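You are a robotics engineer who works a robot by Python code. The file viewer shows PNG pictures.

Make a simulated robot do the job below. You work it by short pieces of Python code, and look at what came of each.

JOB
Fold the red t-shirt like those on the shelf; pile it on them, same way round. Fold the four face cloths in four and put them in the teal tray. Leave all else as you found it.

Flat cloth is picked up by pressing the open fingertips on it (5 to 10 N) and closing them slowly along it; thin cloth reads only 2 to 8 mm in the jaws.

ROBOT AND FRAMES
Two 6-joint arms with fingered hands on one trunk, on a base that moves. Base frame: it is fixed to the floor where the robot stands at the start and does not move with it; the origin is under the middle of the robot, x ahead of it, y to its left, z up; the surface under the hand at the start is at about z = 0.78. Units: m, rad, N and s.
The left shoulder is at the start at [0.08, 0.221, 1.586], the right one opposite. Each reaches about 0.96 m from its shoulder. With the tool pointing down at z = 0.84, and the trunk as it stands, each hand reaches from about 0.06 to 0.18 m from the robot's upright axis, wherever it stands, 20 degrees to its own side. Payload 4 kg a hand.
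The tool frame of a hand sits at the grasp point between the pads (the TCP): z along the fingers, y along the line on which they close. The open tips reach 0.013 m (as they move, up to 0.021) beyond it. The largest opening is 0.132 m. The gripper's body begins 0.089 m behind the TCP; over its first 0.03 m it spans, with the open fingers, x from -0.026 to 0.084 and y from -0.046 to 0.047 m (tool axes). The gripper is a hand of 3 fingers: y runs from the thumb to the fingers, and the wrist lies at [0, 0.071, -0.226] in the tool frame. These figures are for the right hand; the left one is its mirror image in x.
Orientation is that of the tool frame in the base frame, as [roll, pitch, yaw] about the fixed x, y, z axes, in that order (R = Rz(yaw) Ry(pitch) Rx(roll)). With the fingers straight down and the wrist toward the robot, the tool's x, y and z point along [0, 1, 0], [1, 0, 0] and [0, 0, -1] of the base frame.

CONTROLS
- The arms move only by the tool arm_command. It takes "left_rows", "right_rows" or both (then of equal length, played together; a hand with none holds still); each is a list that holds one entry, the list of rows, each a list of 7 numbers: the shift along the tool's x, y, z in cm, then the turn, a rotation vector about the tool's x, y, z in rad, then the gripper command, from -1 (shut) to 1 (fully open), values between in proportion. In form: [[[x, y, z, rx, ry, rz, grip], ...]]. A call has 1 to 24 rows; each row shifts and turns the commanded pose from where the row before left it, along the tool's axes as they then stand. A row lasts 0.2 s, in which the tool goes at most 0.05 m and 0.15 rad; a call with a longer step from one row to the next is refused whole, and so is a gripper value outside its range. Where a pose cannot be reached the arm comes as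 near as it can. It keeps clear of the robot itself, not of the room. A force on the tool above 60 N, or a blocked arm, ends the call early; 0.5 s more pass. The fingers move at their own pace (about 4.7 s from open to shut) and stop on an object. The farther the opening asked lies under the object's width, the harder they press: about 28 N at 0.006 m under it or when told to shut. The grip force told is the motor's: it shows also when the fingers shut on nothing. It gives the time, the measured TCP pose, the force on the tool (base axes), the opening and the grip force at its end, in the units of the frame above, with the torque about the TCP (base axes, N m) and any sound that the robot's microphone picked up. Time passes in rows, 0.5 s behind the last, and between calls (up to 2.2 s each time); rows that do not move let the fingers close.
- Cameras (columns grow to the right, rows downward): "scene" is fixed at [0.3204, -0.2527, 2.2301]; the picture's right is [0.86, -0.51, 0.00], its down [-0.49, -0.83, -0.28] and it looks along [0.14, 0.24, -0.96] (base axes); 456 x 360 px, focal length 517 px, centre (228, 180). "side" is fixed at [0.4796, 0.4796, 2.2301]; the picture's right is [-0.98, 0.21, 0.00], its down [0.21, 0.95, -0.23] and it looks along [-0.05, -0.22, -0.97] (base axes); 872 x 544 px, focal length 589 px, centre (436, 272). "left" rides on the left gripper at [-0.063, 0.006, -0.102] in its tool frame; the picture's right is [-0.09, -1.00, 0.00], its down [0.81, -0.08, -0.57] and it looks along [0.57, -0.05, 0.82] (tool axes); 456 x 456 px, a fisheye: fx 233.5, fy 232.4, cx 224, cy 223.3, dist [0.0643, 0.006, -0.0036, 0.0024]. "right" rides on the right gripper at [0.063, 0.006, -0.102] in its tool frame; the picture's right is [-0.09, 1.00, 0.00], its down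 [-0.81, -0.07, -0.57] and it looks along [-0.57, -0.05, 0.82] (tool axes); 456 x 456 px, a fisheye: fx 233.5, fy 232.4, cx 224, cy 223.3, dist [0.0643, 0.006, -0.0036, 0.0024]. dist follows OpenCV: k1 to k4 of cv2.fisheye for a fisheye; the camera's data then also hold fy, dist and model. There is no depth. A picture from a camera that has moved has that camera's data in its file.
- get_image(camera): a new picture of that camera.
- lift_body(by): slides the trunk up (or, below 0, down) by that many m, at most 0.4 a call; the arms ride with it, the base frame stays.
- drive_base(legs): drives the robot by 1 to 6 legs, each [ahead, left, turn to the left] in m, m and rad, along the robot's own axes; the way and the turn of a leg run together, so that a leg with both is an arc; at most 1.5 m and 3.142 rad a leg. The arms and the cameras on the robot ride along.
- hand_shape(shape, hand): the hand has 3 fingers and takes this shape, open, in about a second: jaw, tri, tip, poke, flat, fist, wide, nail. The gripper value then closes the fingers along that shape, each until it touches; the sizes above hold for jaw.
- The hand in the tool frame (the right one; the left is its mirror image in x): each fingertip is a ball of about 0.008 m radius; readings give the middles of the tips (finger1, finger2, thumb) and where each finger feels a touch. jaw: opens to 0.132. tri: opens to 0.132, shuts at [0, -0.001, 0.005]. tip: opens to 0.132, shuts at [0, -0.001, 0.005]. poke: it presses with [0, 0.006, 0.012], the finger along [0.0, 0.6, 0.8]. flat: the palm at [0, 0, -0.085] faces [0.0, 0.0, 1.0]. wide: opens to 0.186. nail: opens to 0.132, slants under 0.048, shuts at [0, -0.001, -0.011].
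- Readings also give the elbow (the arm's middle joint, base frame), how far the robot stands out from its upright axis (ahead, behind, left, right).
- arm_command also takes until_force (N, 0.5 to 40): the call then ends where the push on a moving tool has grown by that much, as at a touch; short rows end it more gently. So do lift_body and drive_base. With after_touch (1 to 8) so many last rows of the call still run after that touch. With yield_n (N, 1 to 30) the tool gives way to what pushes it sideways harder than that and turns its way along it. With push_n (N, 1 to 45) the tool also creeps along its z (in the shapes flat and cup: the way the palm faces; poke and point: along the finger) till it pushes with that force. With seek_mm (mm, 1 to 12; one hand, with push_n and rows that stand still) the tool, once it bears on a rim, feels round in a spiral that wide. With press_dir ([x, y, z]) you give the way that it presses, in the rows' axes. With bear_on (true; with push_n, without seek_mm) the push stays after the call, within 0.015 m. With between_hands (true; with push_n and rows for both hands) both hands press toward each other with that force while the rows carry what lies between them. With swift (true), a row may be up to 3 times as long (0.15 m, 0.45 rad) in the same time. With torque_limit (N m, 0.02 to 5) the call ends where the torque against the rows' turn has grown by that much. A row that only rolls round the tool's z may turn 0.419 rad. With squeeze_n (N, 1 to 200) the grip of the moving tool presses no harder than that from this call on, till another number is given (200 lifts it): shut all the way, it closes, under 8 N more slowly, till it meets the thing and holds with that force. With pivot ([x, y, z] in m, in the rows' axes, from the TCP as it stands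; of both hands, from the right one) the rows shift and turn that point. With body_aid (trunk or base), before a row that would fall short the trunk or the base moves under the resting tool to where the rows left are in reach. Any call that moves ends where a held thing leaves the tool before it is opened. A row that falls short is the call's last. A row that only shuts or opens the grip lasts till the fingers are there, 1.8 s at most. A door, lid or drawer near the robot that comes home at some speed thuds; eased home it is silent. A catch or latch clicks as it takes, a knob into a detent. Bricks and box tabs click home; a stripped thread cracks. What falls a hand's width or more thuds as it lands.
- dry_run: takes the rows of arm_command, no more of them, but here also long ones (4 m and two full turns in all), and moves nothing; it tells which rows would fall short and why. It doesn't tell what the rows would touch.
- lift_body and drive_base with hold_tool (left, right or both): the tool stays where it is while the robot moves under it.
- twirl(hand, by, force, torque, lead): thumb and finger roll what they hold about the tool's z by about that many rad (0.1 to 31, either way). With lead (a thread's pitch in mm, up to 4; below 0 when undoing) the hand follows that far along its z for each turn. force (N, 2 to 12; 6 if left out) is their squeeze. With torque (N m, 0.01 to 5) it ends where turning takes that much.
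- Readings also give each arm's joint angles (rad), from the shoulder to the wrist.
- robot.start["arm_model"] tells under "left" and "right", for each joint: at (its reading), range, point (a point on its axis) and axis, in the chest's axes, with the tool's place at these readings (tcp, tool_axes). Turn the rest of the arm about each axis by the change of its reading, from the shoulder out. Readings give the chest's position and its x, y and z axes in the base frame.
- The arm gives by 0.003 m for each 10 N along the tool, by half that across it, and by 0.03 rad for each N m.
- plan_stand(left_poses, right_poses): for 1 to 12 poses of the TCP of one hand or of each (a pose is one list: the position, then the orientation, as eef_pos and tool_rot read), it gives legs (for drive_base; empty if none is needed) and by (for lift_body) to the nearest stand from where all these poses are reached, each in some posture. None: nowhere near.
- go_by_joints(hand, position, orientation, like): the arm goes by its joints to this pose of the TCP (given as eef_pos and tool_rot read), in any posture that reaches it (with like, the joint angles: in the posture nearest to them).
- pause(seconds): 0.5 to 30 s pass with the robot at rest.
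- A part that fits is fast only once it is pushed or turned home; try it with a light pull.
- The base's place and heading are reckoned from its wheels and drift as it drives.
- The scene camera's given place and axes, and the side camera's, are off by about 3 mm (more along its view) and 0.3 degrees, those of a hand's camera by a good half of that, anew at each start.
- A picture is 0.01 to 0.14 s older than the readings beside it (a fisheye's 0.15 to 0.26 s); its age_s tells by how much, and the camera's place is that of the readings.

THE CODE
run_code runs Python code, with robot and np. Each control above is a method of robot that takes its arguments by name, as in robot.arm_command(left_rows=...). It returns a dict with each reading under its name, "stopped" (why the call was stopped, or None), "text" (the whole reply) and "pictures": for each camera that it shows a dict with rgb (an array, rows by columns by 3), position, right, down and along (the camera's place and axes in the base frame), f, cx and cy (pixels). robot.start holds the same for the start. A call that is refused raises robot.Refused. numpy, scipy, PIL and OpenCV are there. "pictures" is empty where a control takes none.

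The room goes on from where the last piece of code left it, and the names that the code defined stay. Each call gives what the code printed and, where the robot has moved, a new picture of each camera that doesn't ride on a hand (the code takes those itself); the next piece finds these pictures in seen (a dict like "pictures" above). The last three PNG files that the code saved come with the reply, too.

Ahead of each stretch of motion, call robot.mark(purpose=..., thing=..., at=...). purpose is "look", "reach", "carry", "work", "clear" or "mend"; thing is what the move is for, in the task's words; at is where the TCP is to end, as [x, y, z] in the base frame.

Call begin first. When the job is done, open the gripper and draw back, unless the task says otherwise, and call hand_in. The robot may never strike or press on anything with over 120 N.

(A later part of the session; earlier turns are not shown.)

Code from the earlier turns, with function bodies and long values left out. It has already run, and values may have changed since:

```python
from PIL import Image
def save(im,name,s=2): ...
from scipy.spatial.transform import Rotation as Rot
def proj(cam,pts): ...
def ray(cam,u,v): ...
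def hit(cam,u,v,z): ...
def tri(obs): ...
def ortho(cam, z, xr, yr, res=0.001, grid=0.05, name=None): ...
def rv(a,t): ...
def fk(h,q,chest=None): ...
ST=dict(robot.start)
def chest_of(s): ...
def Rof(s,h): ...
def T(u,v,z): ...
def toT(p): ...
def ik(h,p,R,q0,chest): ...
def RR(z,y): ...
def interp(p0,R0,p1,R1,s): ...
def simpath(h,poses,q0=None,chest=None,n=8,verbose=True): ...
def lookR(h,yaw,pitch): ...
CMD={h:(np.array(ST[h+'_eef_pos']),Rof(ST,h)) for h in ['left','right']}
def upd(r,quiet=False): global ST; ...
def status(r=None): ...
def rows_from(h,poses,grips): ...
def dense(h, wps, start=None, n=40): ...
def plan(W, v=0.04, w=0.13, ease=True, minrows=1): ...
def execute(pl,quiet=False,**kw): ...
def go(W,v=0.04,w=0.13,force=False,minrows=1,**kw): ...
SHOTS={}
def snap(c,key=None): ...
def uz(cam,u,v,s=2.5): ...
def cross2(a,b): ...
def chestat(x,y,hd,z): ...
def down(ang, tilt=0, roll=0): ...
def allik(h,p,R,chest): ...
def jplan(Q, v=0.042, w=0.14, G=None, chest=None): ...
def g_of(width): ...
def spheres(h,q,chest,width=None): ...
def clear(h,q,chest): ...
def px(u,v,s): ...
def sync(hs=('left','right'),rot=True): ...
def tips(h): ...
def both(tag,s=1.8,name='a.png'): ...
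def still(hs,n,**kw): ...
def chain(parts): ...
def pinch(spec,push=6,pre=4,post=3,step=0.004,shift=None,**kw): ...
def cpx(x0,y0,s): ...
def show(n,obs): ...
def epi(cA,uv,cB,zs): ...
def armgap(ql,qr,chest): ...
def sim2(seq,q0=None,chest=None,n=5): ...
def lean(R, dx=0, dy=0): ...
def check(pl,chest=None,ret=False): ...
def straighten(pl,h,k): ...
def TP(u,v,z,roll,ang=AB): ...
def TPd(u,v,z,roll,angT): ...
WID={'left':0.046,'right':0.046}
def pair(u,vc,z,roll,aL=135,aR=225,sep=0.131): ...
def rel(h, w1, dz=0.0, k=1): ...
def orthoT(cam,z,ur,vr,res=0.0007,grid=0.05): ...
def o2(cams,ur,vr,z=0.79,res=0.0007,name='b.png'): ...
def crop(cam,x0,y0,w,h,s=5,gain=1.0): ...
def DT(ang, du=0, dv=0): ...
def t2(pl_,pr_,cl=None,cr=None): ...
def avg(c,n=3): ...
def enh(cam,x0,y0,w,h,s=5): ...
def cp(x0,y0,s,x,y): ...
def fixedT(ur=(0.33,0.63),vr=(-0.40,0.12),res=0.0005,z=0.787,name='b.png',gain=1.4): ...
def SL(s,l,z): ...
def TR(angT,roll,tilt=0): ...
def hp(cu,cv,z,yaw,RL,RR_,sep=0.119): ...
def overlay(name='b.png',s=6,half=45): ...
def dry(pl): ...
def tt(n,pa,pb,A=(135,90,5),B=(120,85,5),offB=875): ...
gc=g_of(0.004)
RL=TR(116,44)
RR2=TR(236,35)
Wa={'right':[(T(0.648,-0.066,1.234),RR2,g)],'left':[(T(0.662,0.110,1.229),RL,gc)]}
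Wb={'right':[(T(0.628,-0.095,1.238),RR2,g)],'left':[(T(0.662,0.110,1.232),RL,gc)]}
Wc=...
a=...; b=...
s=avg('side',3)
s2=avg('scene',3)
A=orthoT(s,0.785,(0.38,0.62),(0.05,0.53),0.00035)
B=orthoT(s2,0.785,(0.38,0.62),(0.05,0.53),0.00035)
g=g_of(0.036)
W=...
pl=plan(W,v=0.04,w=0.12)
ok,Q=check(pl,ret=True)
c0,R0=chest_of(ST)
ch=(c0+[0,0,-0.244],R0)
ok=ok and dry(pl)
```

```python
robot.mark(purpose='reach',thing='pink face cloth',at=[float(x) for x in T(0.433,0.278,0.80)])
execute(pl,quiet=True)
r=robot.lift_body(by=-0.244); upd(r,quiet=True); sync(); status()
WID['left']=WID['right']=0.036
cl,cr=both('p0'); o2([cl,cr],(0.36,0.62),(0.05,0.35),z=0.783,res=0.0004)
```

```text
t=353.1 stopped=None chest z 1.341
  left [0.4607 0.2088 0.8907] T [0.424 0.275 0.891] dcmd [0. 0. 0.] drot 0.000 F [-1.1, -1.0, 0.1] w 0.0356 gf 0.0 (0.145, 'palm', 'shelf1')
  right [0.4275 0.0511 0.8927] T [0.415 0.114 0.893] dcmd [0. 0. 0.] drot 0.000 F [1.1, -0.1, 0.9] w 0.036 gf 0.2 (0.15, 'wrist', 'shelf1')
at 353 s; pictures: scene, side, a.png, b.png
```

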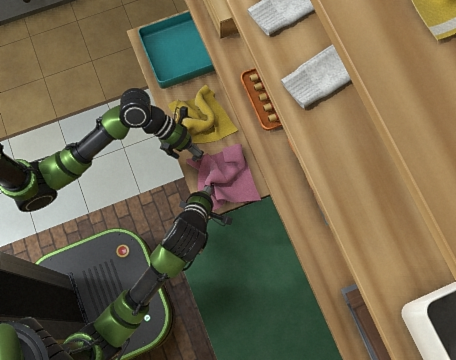

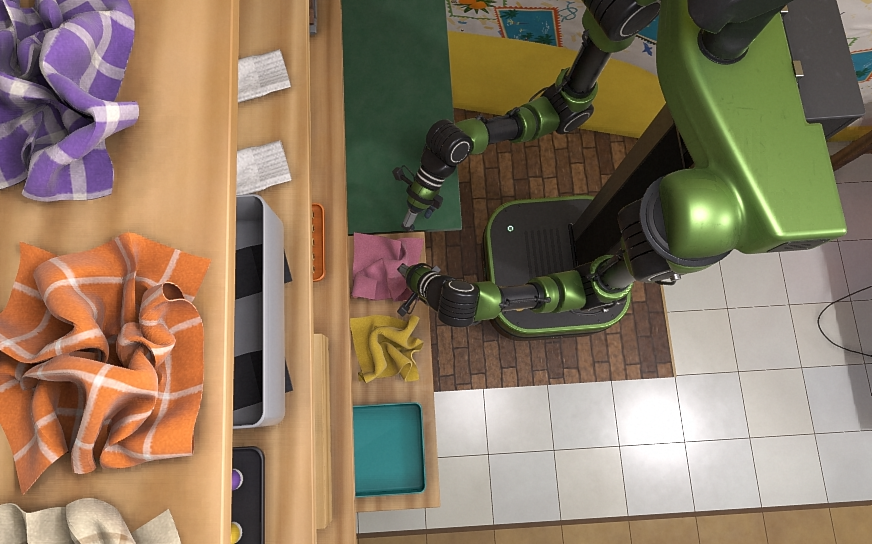

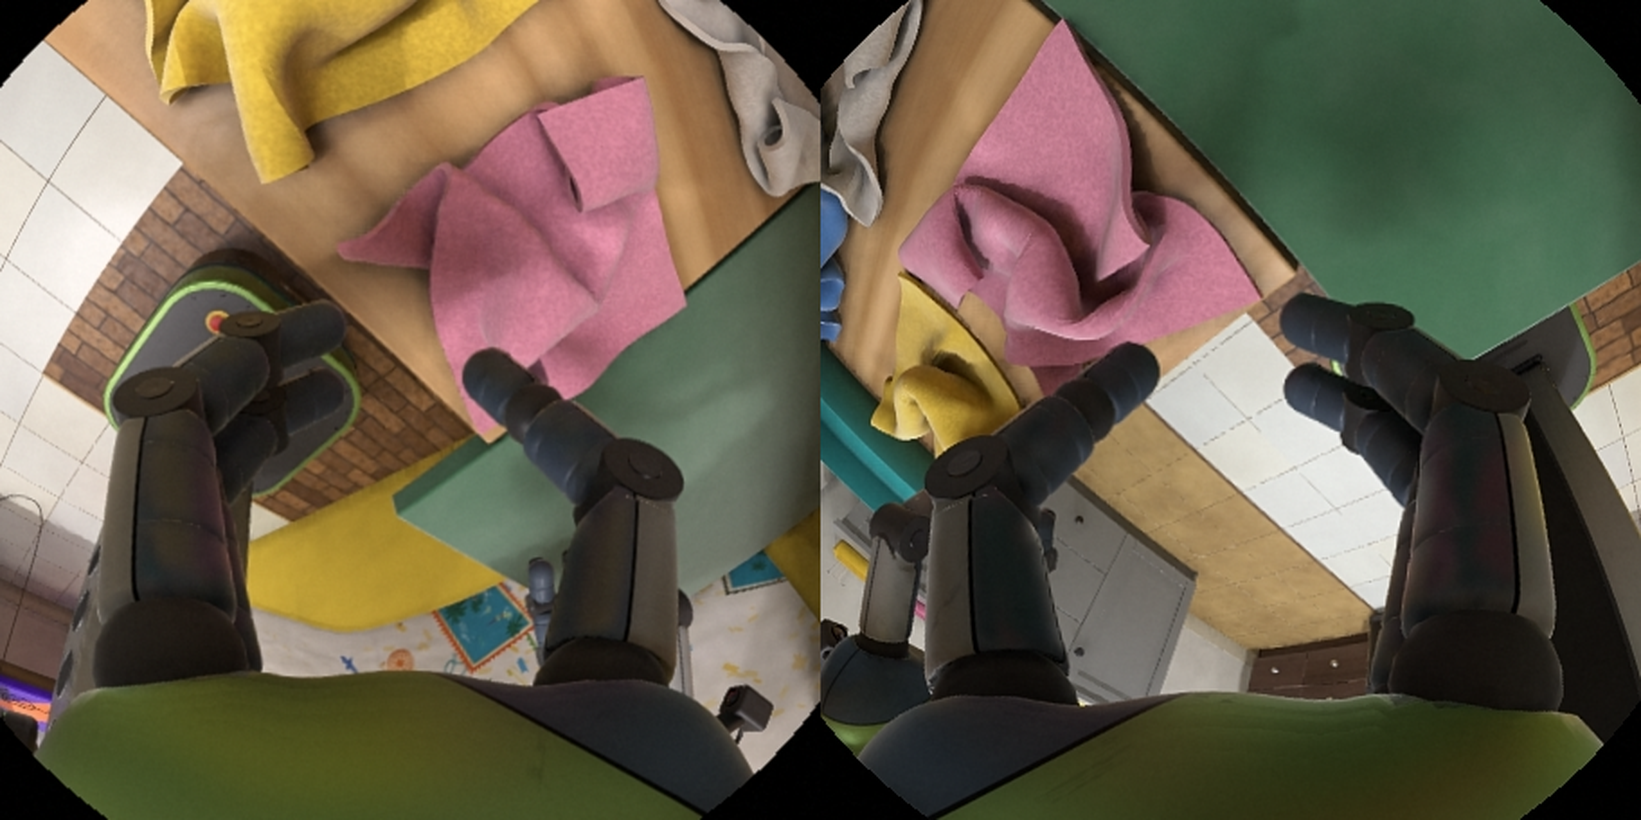

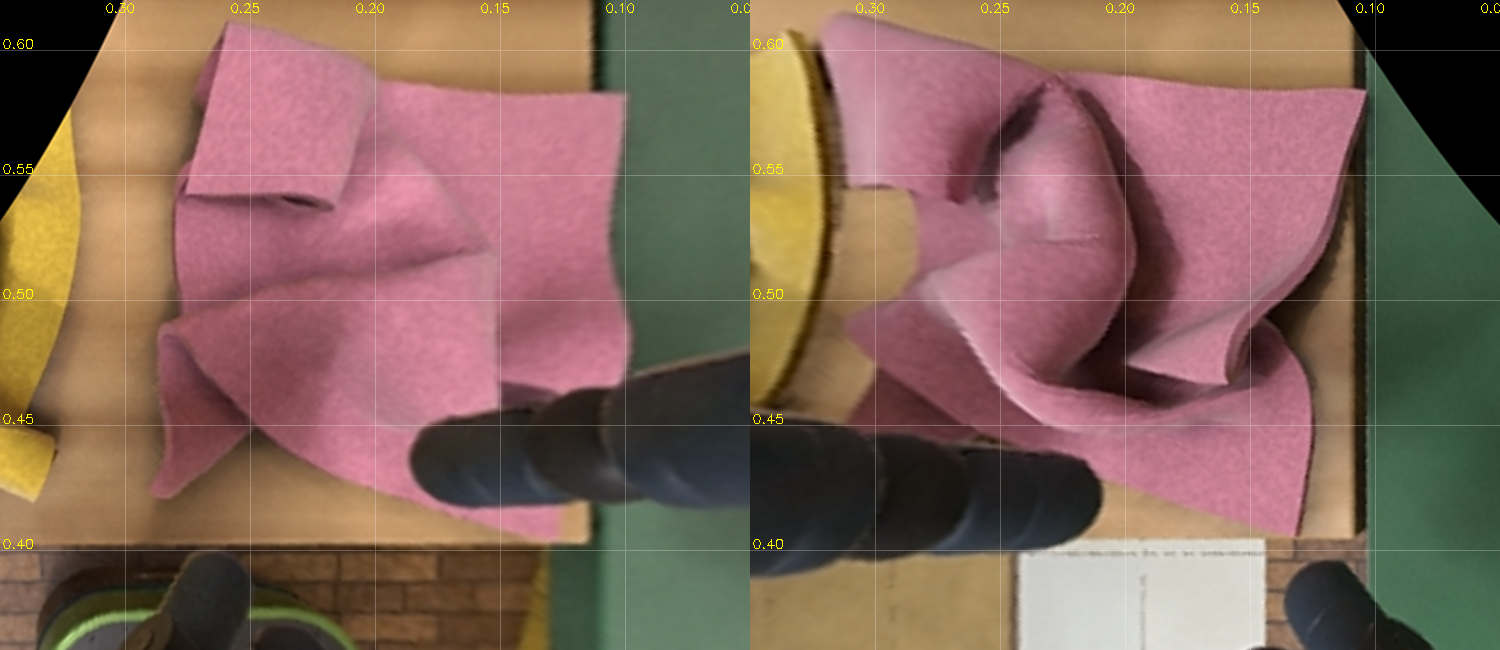

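```python
W={'left':[(T(0.432,0.280,0.835),TR(147,5),g_of(0.029)),(T(0.4345,0.281,0.803),TR(150,3),g_of(0.029))],
   'right':[(T(0.417,0.138,0.835),TR(228,7),g_of(0.031)),(T(0.419,0.145,0.803),TR(226,4),g_of(0.031))]}
go(W,v=0.022,w=0.1)
for h in ['left','right']: print(h,np.round([toT(p) for p in tips(h)],3))
cl,cr=both('p1')
```

```text
check left 6 rows err 0.0000 marg 0.41 jump 0.07 (0.093, 'palm', 'table2') [ 0.   -0.1   1.96  0.39 -1.21  2.58] max row 1.9 cm 0.075
check right 6 rows err 0.0000 marg 0.11 jump 0.06 (0.093, 'palm', 'table2') [-0.55  0.03  1.81  0.18 -1.09  2.89] max row 1.9 cm 0.042
  arm gap (0.048, 'fing', 'fing')
t=354.8 stopped=None chest z 1.341
  left [0.4718 0.2126 0.8027] T [0.435 0.281 0.803] dcmd [ 0.2 -0.3 -0.3] drot 0.007 F [-1.1, -0.8, 0.8] w 0.0284 gf 0.0 (0.093, 'palm', 'table2')
  right [0.4357 0.0805 0.8025] T [0.419 0.145 0.802] dcmd [-0.3 -0.2 -0.5] drot 0.005 F [0.6, -0.1, 0.7] w 0.0306 gf 0.0 (0.093, 'palm', 'table2')
left [[0.421 0.302 0.796]
 [0.409 0.282 0.796]
 [0.455 0.269 0.801]]
right [[0.411 0.12  0.795]
 [0.394 0.137 0.795]
 [0.435 0.162 0.8  ]]
at 355 s; pictures: scene, side, a.png
```

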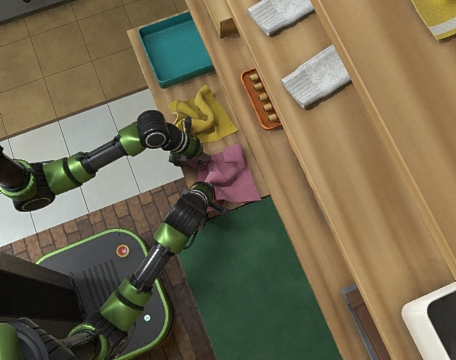

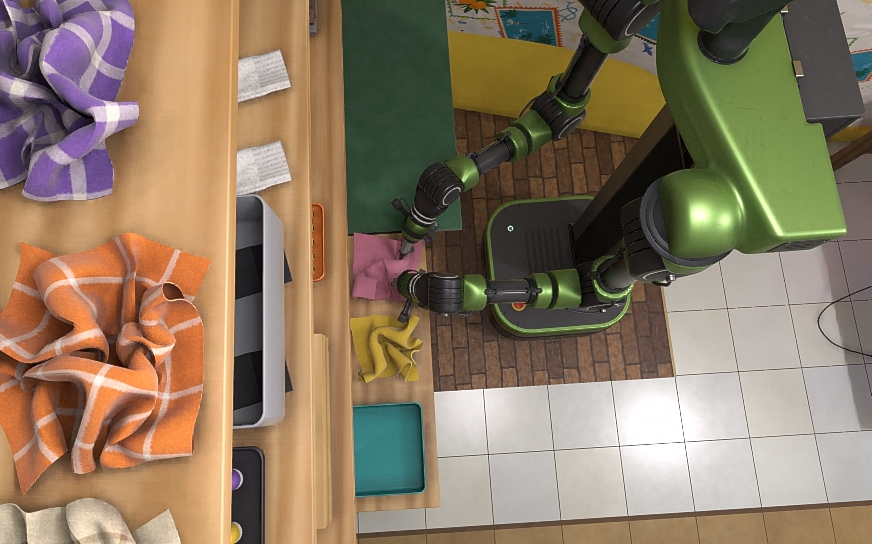

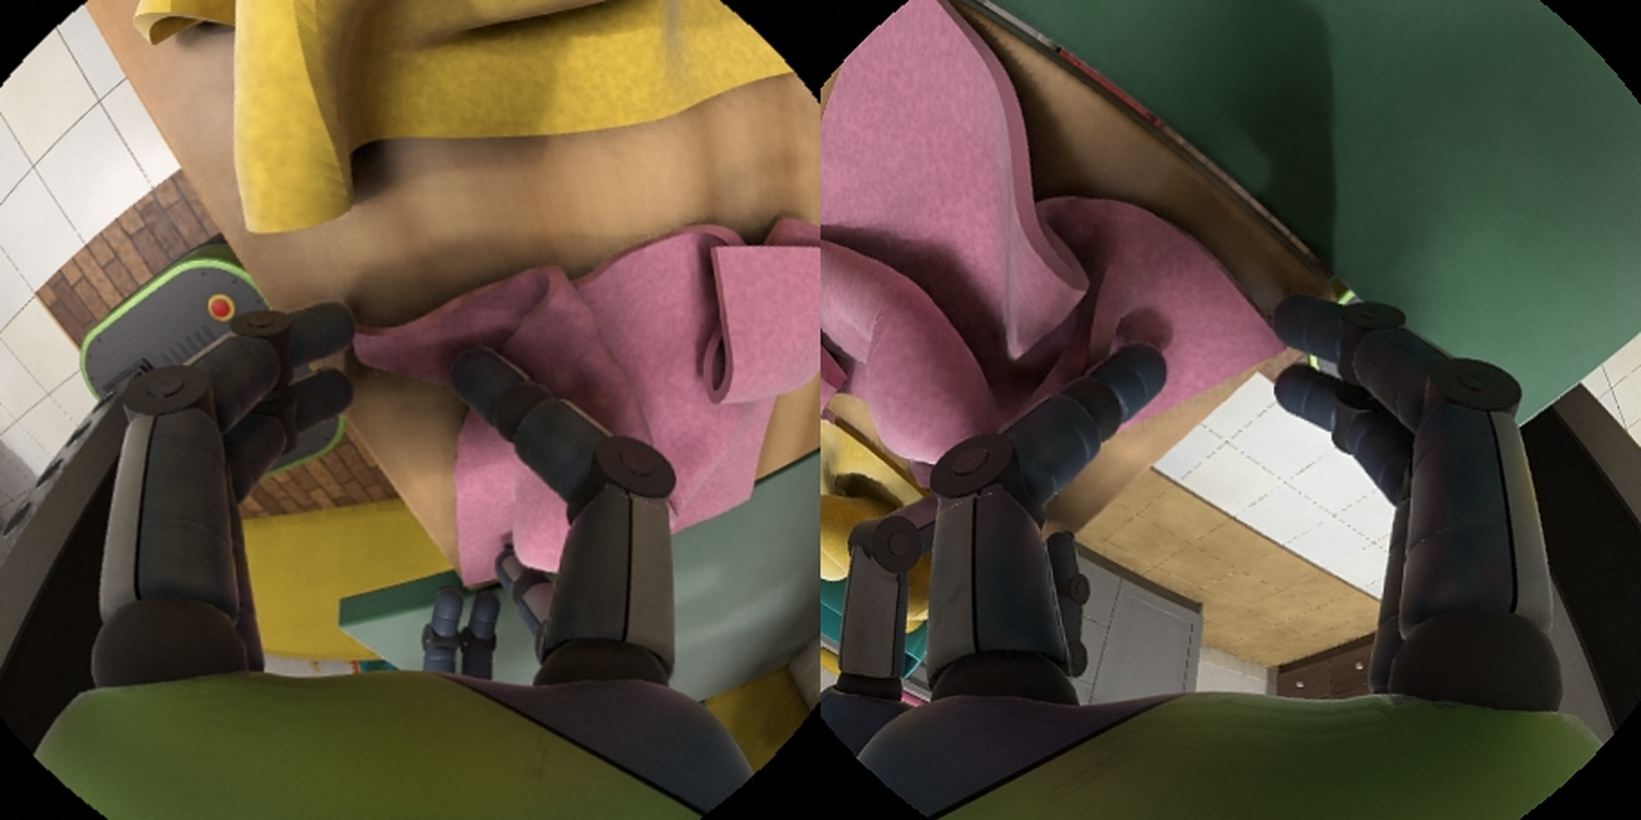

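```python
status()
cl,cr=both('pk0')
```

```text
t=354.8 stopped=None chest z 1.341
  left [0.4718 0.2126 0.8027] T [0.435 0.281 0.803] dcmd [ 0.2 -0.3 -0.3] drot 0.007 F [-1.1, -0.8, 0.8] w 0.0284 gf 0.0 (0.093, 'palm', 'table2')
  right [0.4357 0.0805 0.8025] T [0.419 0.145 0.802] dcmd [-0.3 -0.2 -0.5] drot 0.005 F [0.6, -0.1, 0.7] w 0.0306 gf 0.0 (0.093, 'palm', 'table2')
at 355 s; pictures: a.png
```

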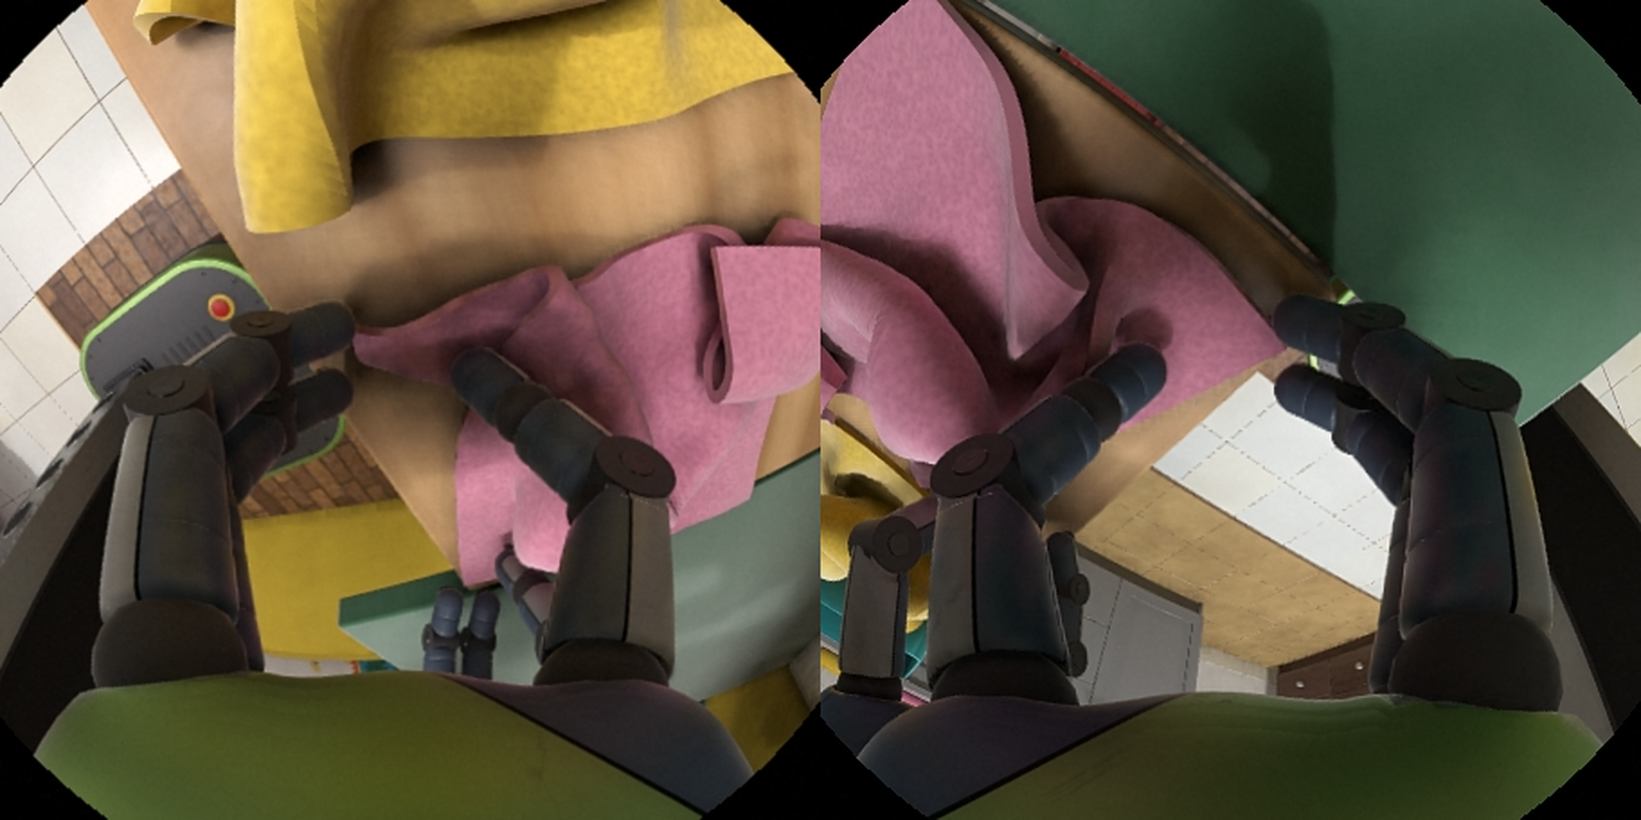

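```python
robot.mark(purpose='reach',thing='pink face cloth',at=[float(x) for x in T(0.44,0.278,0.795)])
r=pinch({'left':-1,'right':-1},push=7,pre=5)
cl,cr=both('pk1')
```

```text
t=358.4 stopped=None chest z 1.341
  left [0.4796 0.2046 0.7949] T [0.444 0.274 0.795] dcmd [0. 0. 0.] drot 0.006 F [-2.7, 0.8, 5.7] w 0.0151 gf 27.8 (0.086, 'palm', 'table2')
  right [0.4386 0.0882 0.7928] T [0.42  0.153 0.793] dcmd [0. 0. 0.] drot 0.022 F [-19.7, -3.9, 5.5] w 0.0076 gf 28.5 (0.084, 'palm', 'table2')
left [[-0.0126, 0.0088, 0.0025], [0.0115, 0.0079, 0.0006], [-0.0001, -0.006, -0.001]]
right [[0.0121, 0.0043, 0.0025], [-0.0122, 0.0218, 0.0068], [0.0001, 0.0037, -0.0035]]
at 358 s; pictures: scene, side, a.png
```

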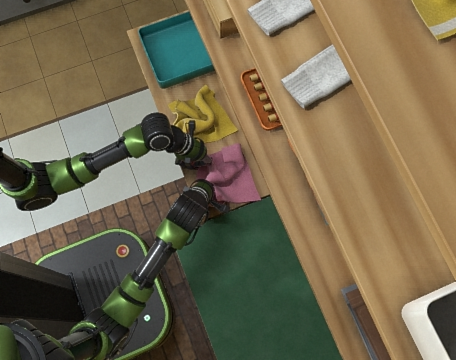

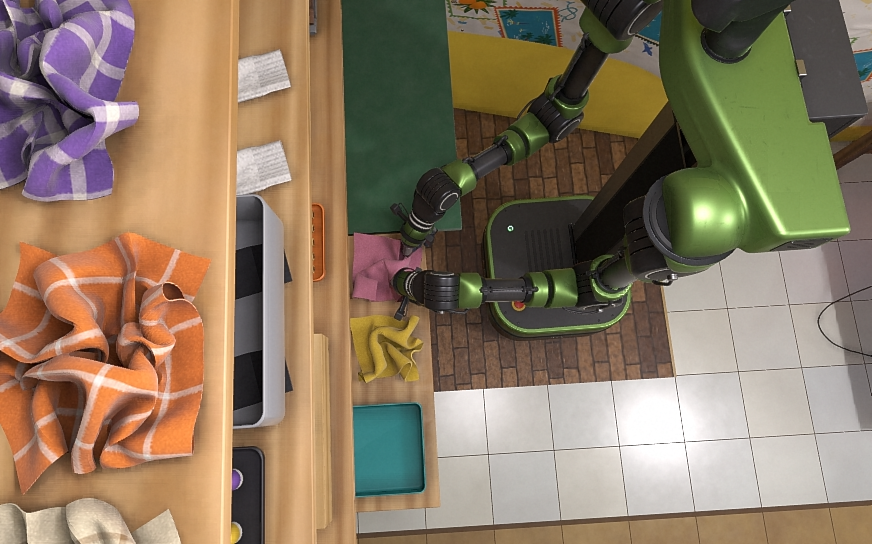

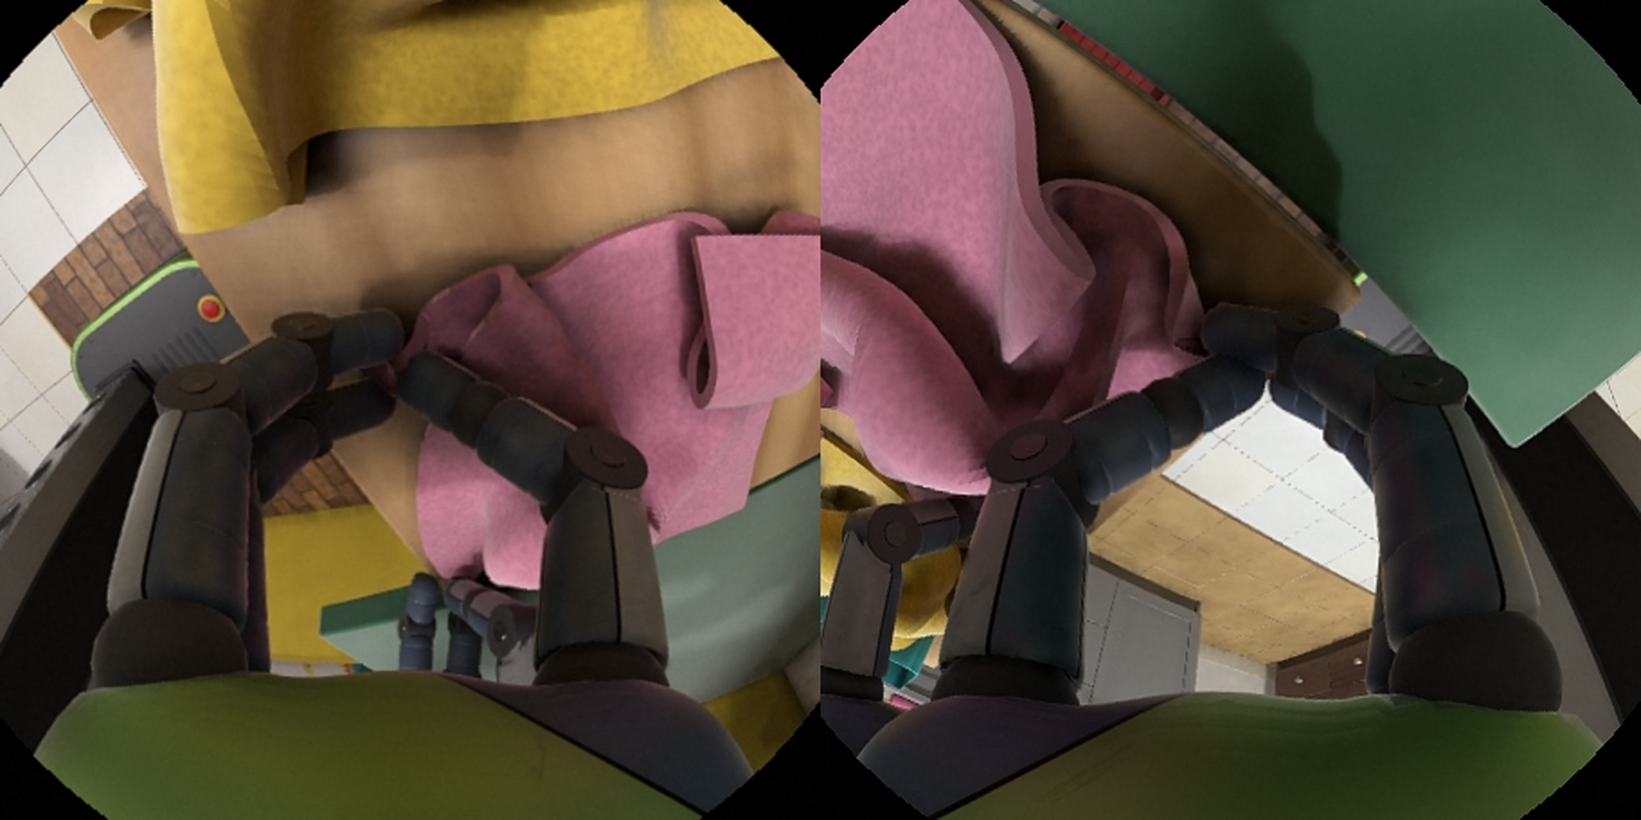

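```python
status()
robot.mark(purpose='work',thing='pink face cloth',at=[float(x) for x in T(0.44,0.278,0.84)])
pL,RL=CMD['left']; pR,RR=CMD['right']
r=go({'left':[(pL+np.array([0,0,0.04]),RL,-1)],'right':[(pR+np.array([0,0,0.04]),RR,-1)]},v=0.008)
for h in ['left','right']: print(ST[h+'_fingertips'])
cl,cr=both('pk2')
```

```text
t=358.4 stopped=None chest z 1.341
  left [0.4796 0.2046 0.7949] T [0.444 0.274 0.795] dcmd [0. 0. 0.] drot 0.006 F [-2.7, 0.8, 5.7] w 0.0151 gf 27.8 (0.086, 'palm', 'table2')
  right [0.4386 0.0882 0.7928] T [0.42  0.153 0.793] dcmd [0. 0. 0.] drot 0.022 F [-19.7, -3.9, 5.5] w 0.0076 gf 28.5 (0.084, 'palm', 'table2')
check left 7 rows err 0.0000 marg 0.37 jump 0.02 (0.088, 'palm', 'table2') [-0.01 -0.05  2.    0.36 -1.29  2.63] max row 0.7 cm 0.000
check right 7 rows err 0.0000 marg 0.08 jump 0.02 (0.086, 'palm', 'table2') [-0.56  0.07  1.86  0.17 -1.17  2.92] max row 0.7 cm 0.000
  arm gap (0.045, 'fing', 'fing')
t=360.1 stopped=stopped in row 7 (right hand): the held thing left the tool; the commanded pose is now the measured one chest z 1.341
  left [0.482 0.205 0.83 ] T [0.446 0.275 0.83 ] dcmd [ 2.4  0.4 -4.9] drot 0.006 F [-0.9, -0.7, -0.8] w 0.0151 gf 27.9 (0.12, 'palm', 'table2')
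  right [0.447  0.089  0.8315] T [0.429 0.155 0.832] dcmd [ 8.4  0.8 -1.3] drot 0.005 F [0.4, 0.1, 0.2] w 0.0004 gf 27.3 (0.122, 'palm', 'table2')
[[-0.0126, 0.0088, 0.0025], [0.0115, 0.0079, 0.0006], [-0.0001, -0.006, -0.001]]
[[0.0117, 0.0023, 0.0019], [-0.0123, 0.0022, 0.0017], [-0.0006, 0.003, -0.0032]]
at 360 s; pictures: scene, side, a.png
```

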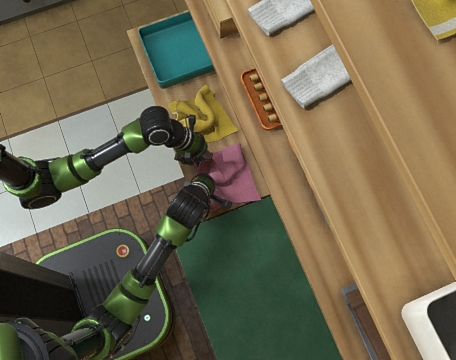

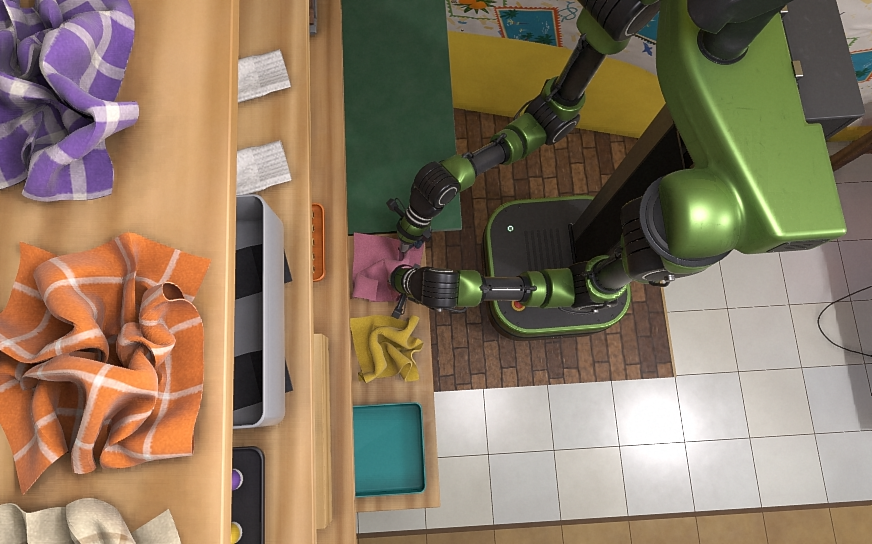

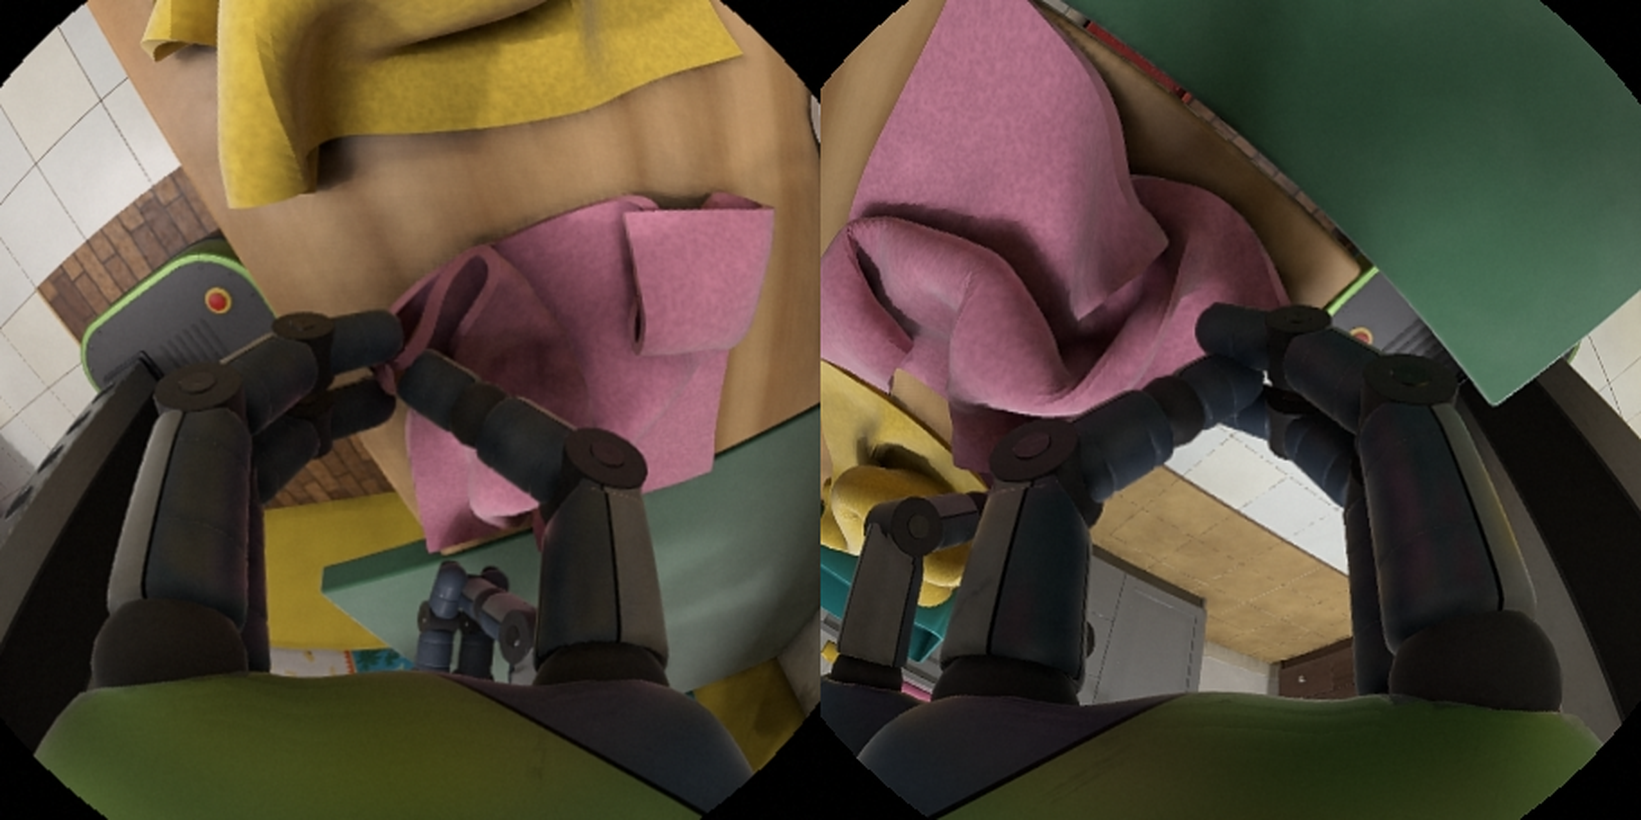

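```python
sync()
cl,cr=both('pk3')
o2([cl,cr],(0.36,0.62),(0.06,0.32),z=0.785,res=0.0004)
fixedT((0.36,0.62),(0.04,0.36),res=0.0005,name='c.png')
```

```text
at 360 s; pictures: a.png, b.png, c.png
```

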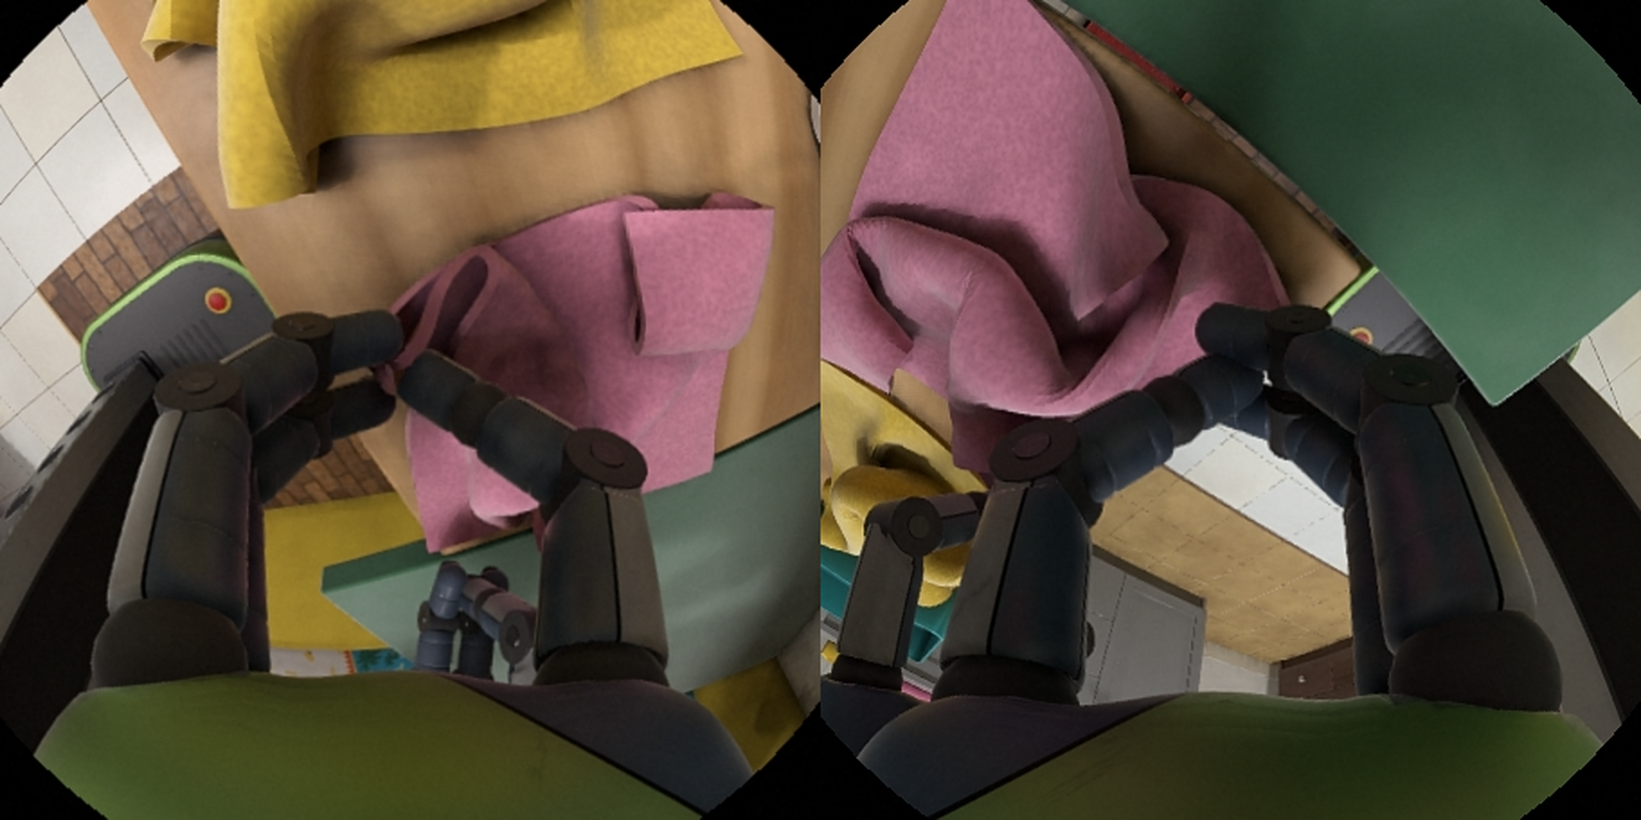

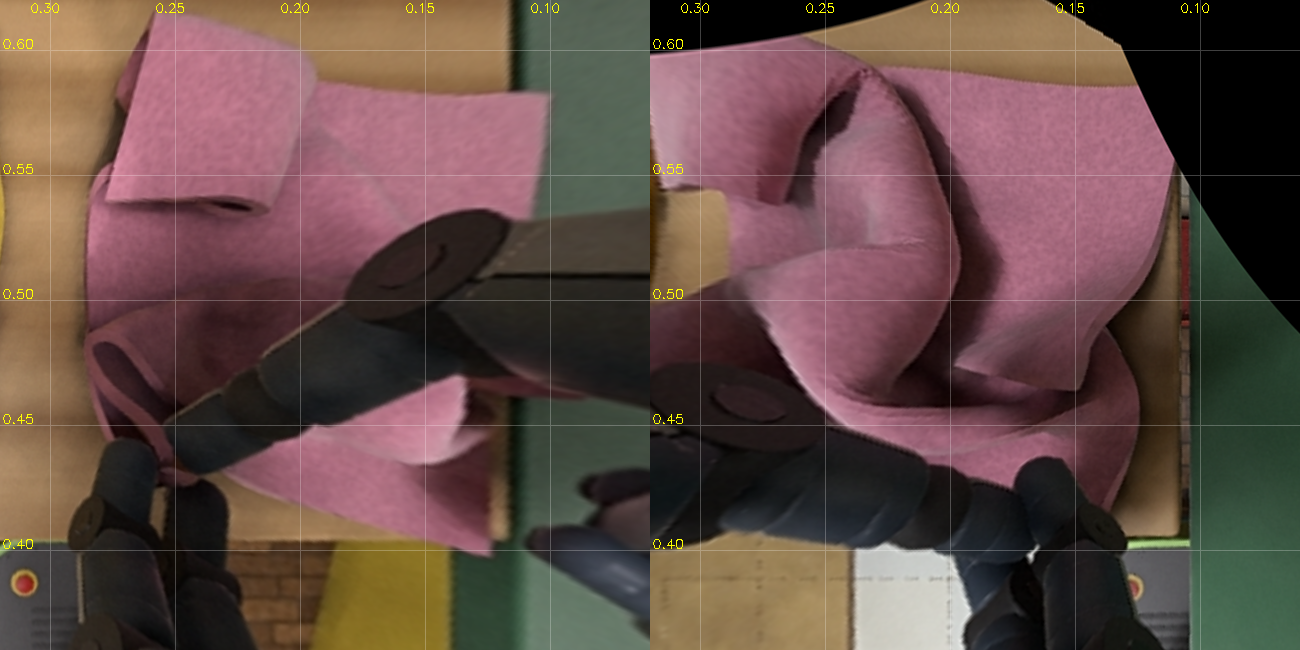

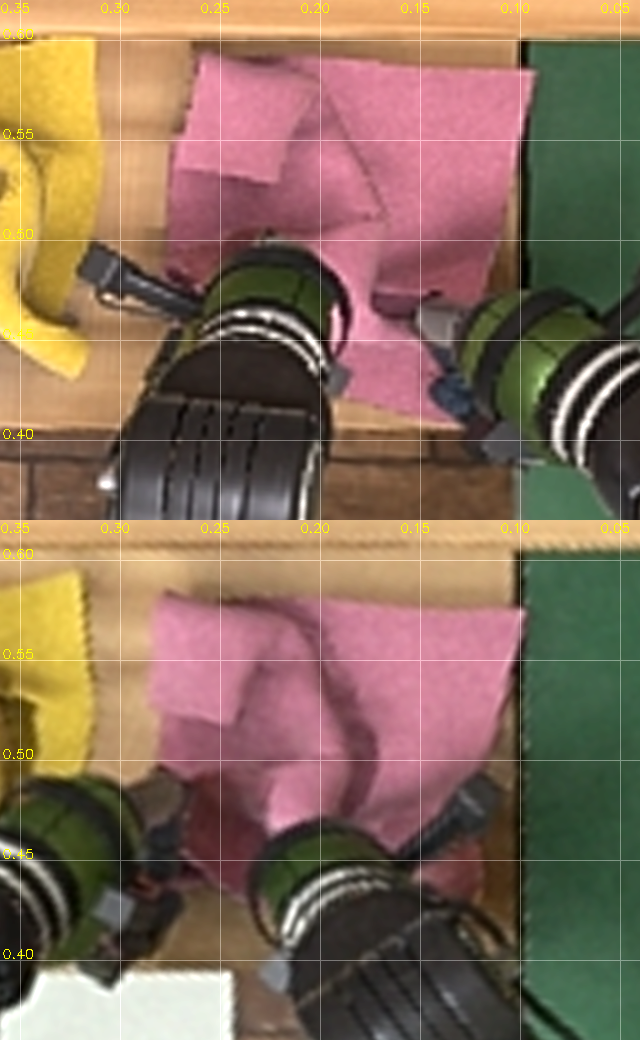

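```python
robot.mark(purpose='mend',thing='pink face cloth',at=[float(x) for x in T(0.427,0.141,0.802)])
WID['right']=0.03
r=go({'right':[(T(0.428,0.145,0.826),TR(242,4),g_of(0.027)),(T(0.427,0.141,0.803),TR(248,4),g_of(0.029))]},v=0.015,w=0.08,minrows=7)
cl,cr=both('pk4'); print(toT(tips('right')[0]),toT(tips('right')[1]),toT(tips('right')[2]))
```

```text
Traceback (most recent call last):
  File "code157", line 3, in <module>
    r=go({'right':[(T(0.428,0.145,0.826),TR(242,4),g_of(0.027)),(T(0.427,0.141,0.803),TR(248,4),g_of(0.029))]},v=0.015,w=0.08,minrows=7)
                                         ~~^^^^^^^
  File "code121", line 2, in TR
    def TR(angT,roll,tilt=0): return down(angT-8.6,tilt=tilt,roll=roll)
                                     ~~~~^^^^^^^^^^^^^^^^^^^^^^^^^^^^^^
  File "code11", line 19, in down
    a=d2r(ang); R=RR([0,0,-1],[np.cos(a),np.sin(a),0])
                  ~~^^^^^^^^^^^^^^^^^^^^^^^^^^^^^^^^^^
TypeError: 'numpy.ndarray' object is not callable
at 360 s; pictures: none, as the robot has not moved
```

```python
import linecache
import re
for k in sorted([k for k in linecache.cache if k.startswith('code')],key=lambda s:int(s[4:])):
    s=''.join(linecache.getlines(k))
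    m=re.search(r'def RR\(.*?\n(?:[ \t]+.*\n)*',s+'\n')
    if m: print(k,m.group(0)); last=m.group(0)
exec(last)
print(Rot.from_matrix(TR(226,4).T@CMD['right'][1]).magnitude())
robot.mark(purpose='mend',thing='pink face cloth',at=[float(x) for x in T(0.427,0.141,0.802)])
WID['right']=0.03
r=go({'right':[(T(0.428,0.145,0.826),TR(242,4),g_of(0.027)),(T(0.427,0.141,0.803),TR(248,4),g_of(0.029))]},v=0.015,w=0.08,minrows=7)
cl,cr=both('pk4'); print(toT(tips('right')[0]),toT(tips('right')[1]),toT(tips('right')[2]))
```

```text
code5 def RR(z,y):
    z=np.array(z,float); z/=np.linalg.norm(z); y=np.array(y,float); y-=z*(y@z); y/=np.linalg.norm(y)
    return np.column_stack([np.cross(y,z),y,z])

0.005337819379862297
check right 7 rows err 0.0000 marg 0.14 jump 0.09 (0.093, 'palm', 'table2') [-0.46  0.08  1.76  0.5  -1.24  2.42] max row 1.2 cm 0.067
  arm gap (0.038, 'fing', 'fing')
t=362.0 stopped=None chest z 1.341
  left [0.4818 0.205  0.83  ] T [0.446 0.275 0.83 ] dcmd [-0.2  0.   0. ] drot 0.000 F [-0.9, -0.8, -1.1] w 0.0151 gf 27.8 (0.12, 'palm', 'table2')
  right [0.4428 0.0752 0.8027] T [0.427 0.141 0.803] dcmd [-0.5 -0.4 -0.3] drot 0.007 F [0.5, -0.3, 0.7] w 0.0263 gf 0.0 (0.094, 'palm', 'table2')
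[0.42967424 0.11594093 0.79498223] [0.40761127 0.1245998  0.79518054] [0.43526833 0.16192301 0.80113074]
at 362 s; pictures: scene, side, a.png
```

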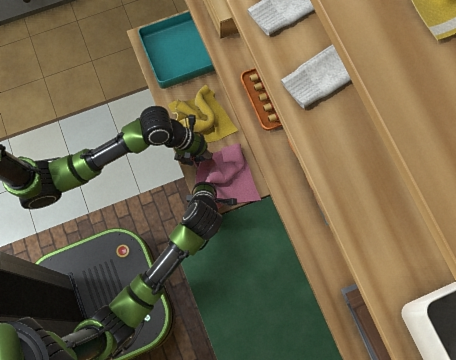

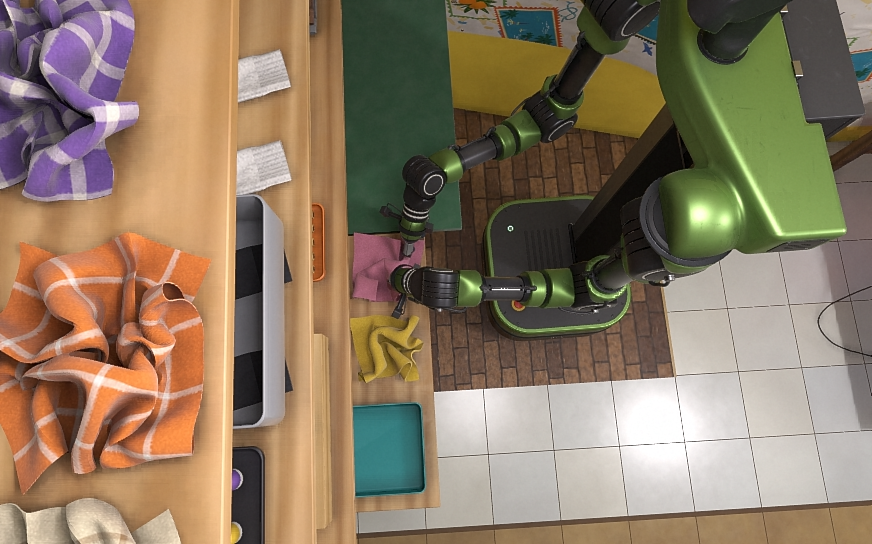

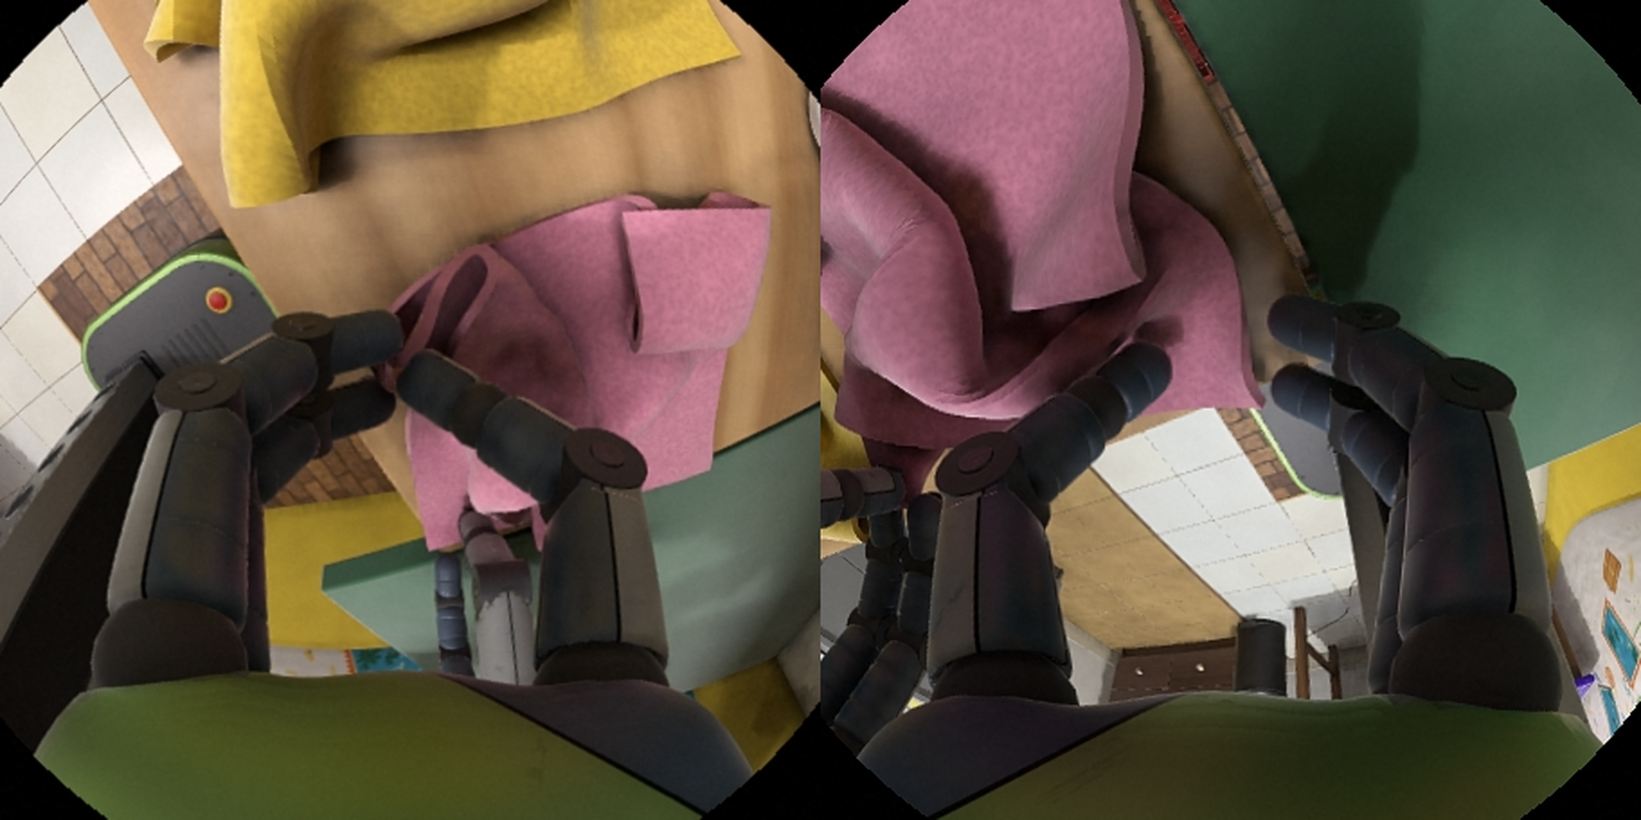

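```python
r=pinch({'right':-1},push=7,pre=5,shift={'right':T(0.002,0,0)-T(0,0,0)})
cl,cr=both('pk5')
```

```text
t=365.2 stopped=None chest z 1.341
  left [0.4814 0.2049 0.8301] T [0.445 0.275 0.83 ] dcmd [-0.6 -0.1  0.1] drot 0.000 F [-0.9, -0.6, -0.6] w 0.0151 gf 28.5 (0.121, 'palm', 'table2')
  right [0.4513 0.0863 0.7905] T [0.433 0.153 0.79 ] dcmd [0. 0. 0.] drot 0.005 F [-1.3, -1.6, 6.6] w 0.0104 gf 27.9 (0.081, 'palm', 'table2')
right [[0.012, 0.0056, 0.0017], [-0.0122, 0.0062, 0.002], [-0.0005, -0.0043, -0.0015]]
at 365 s; pictures: scene, side, a.png
```

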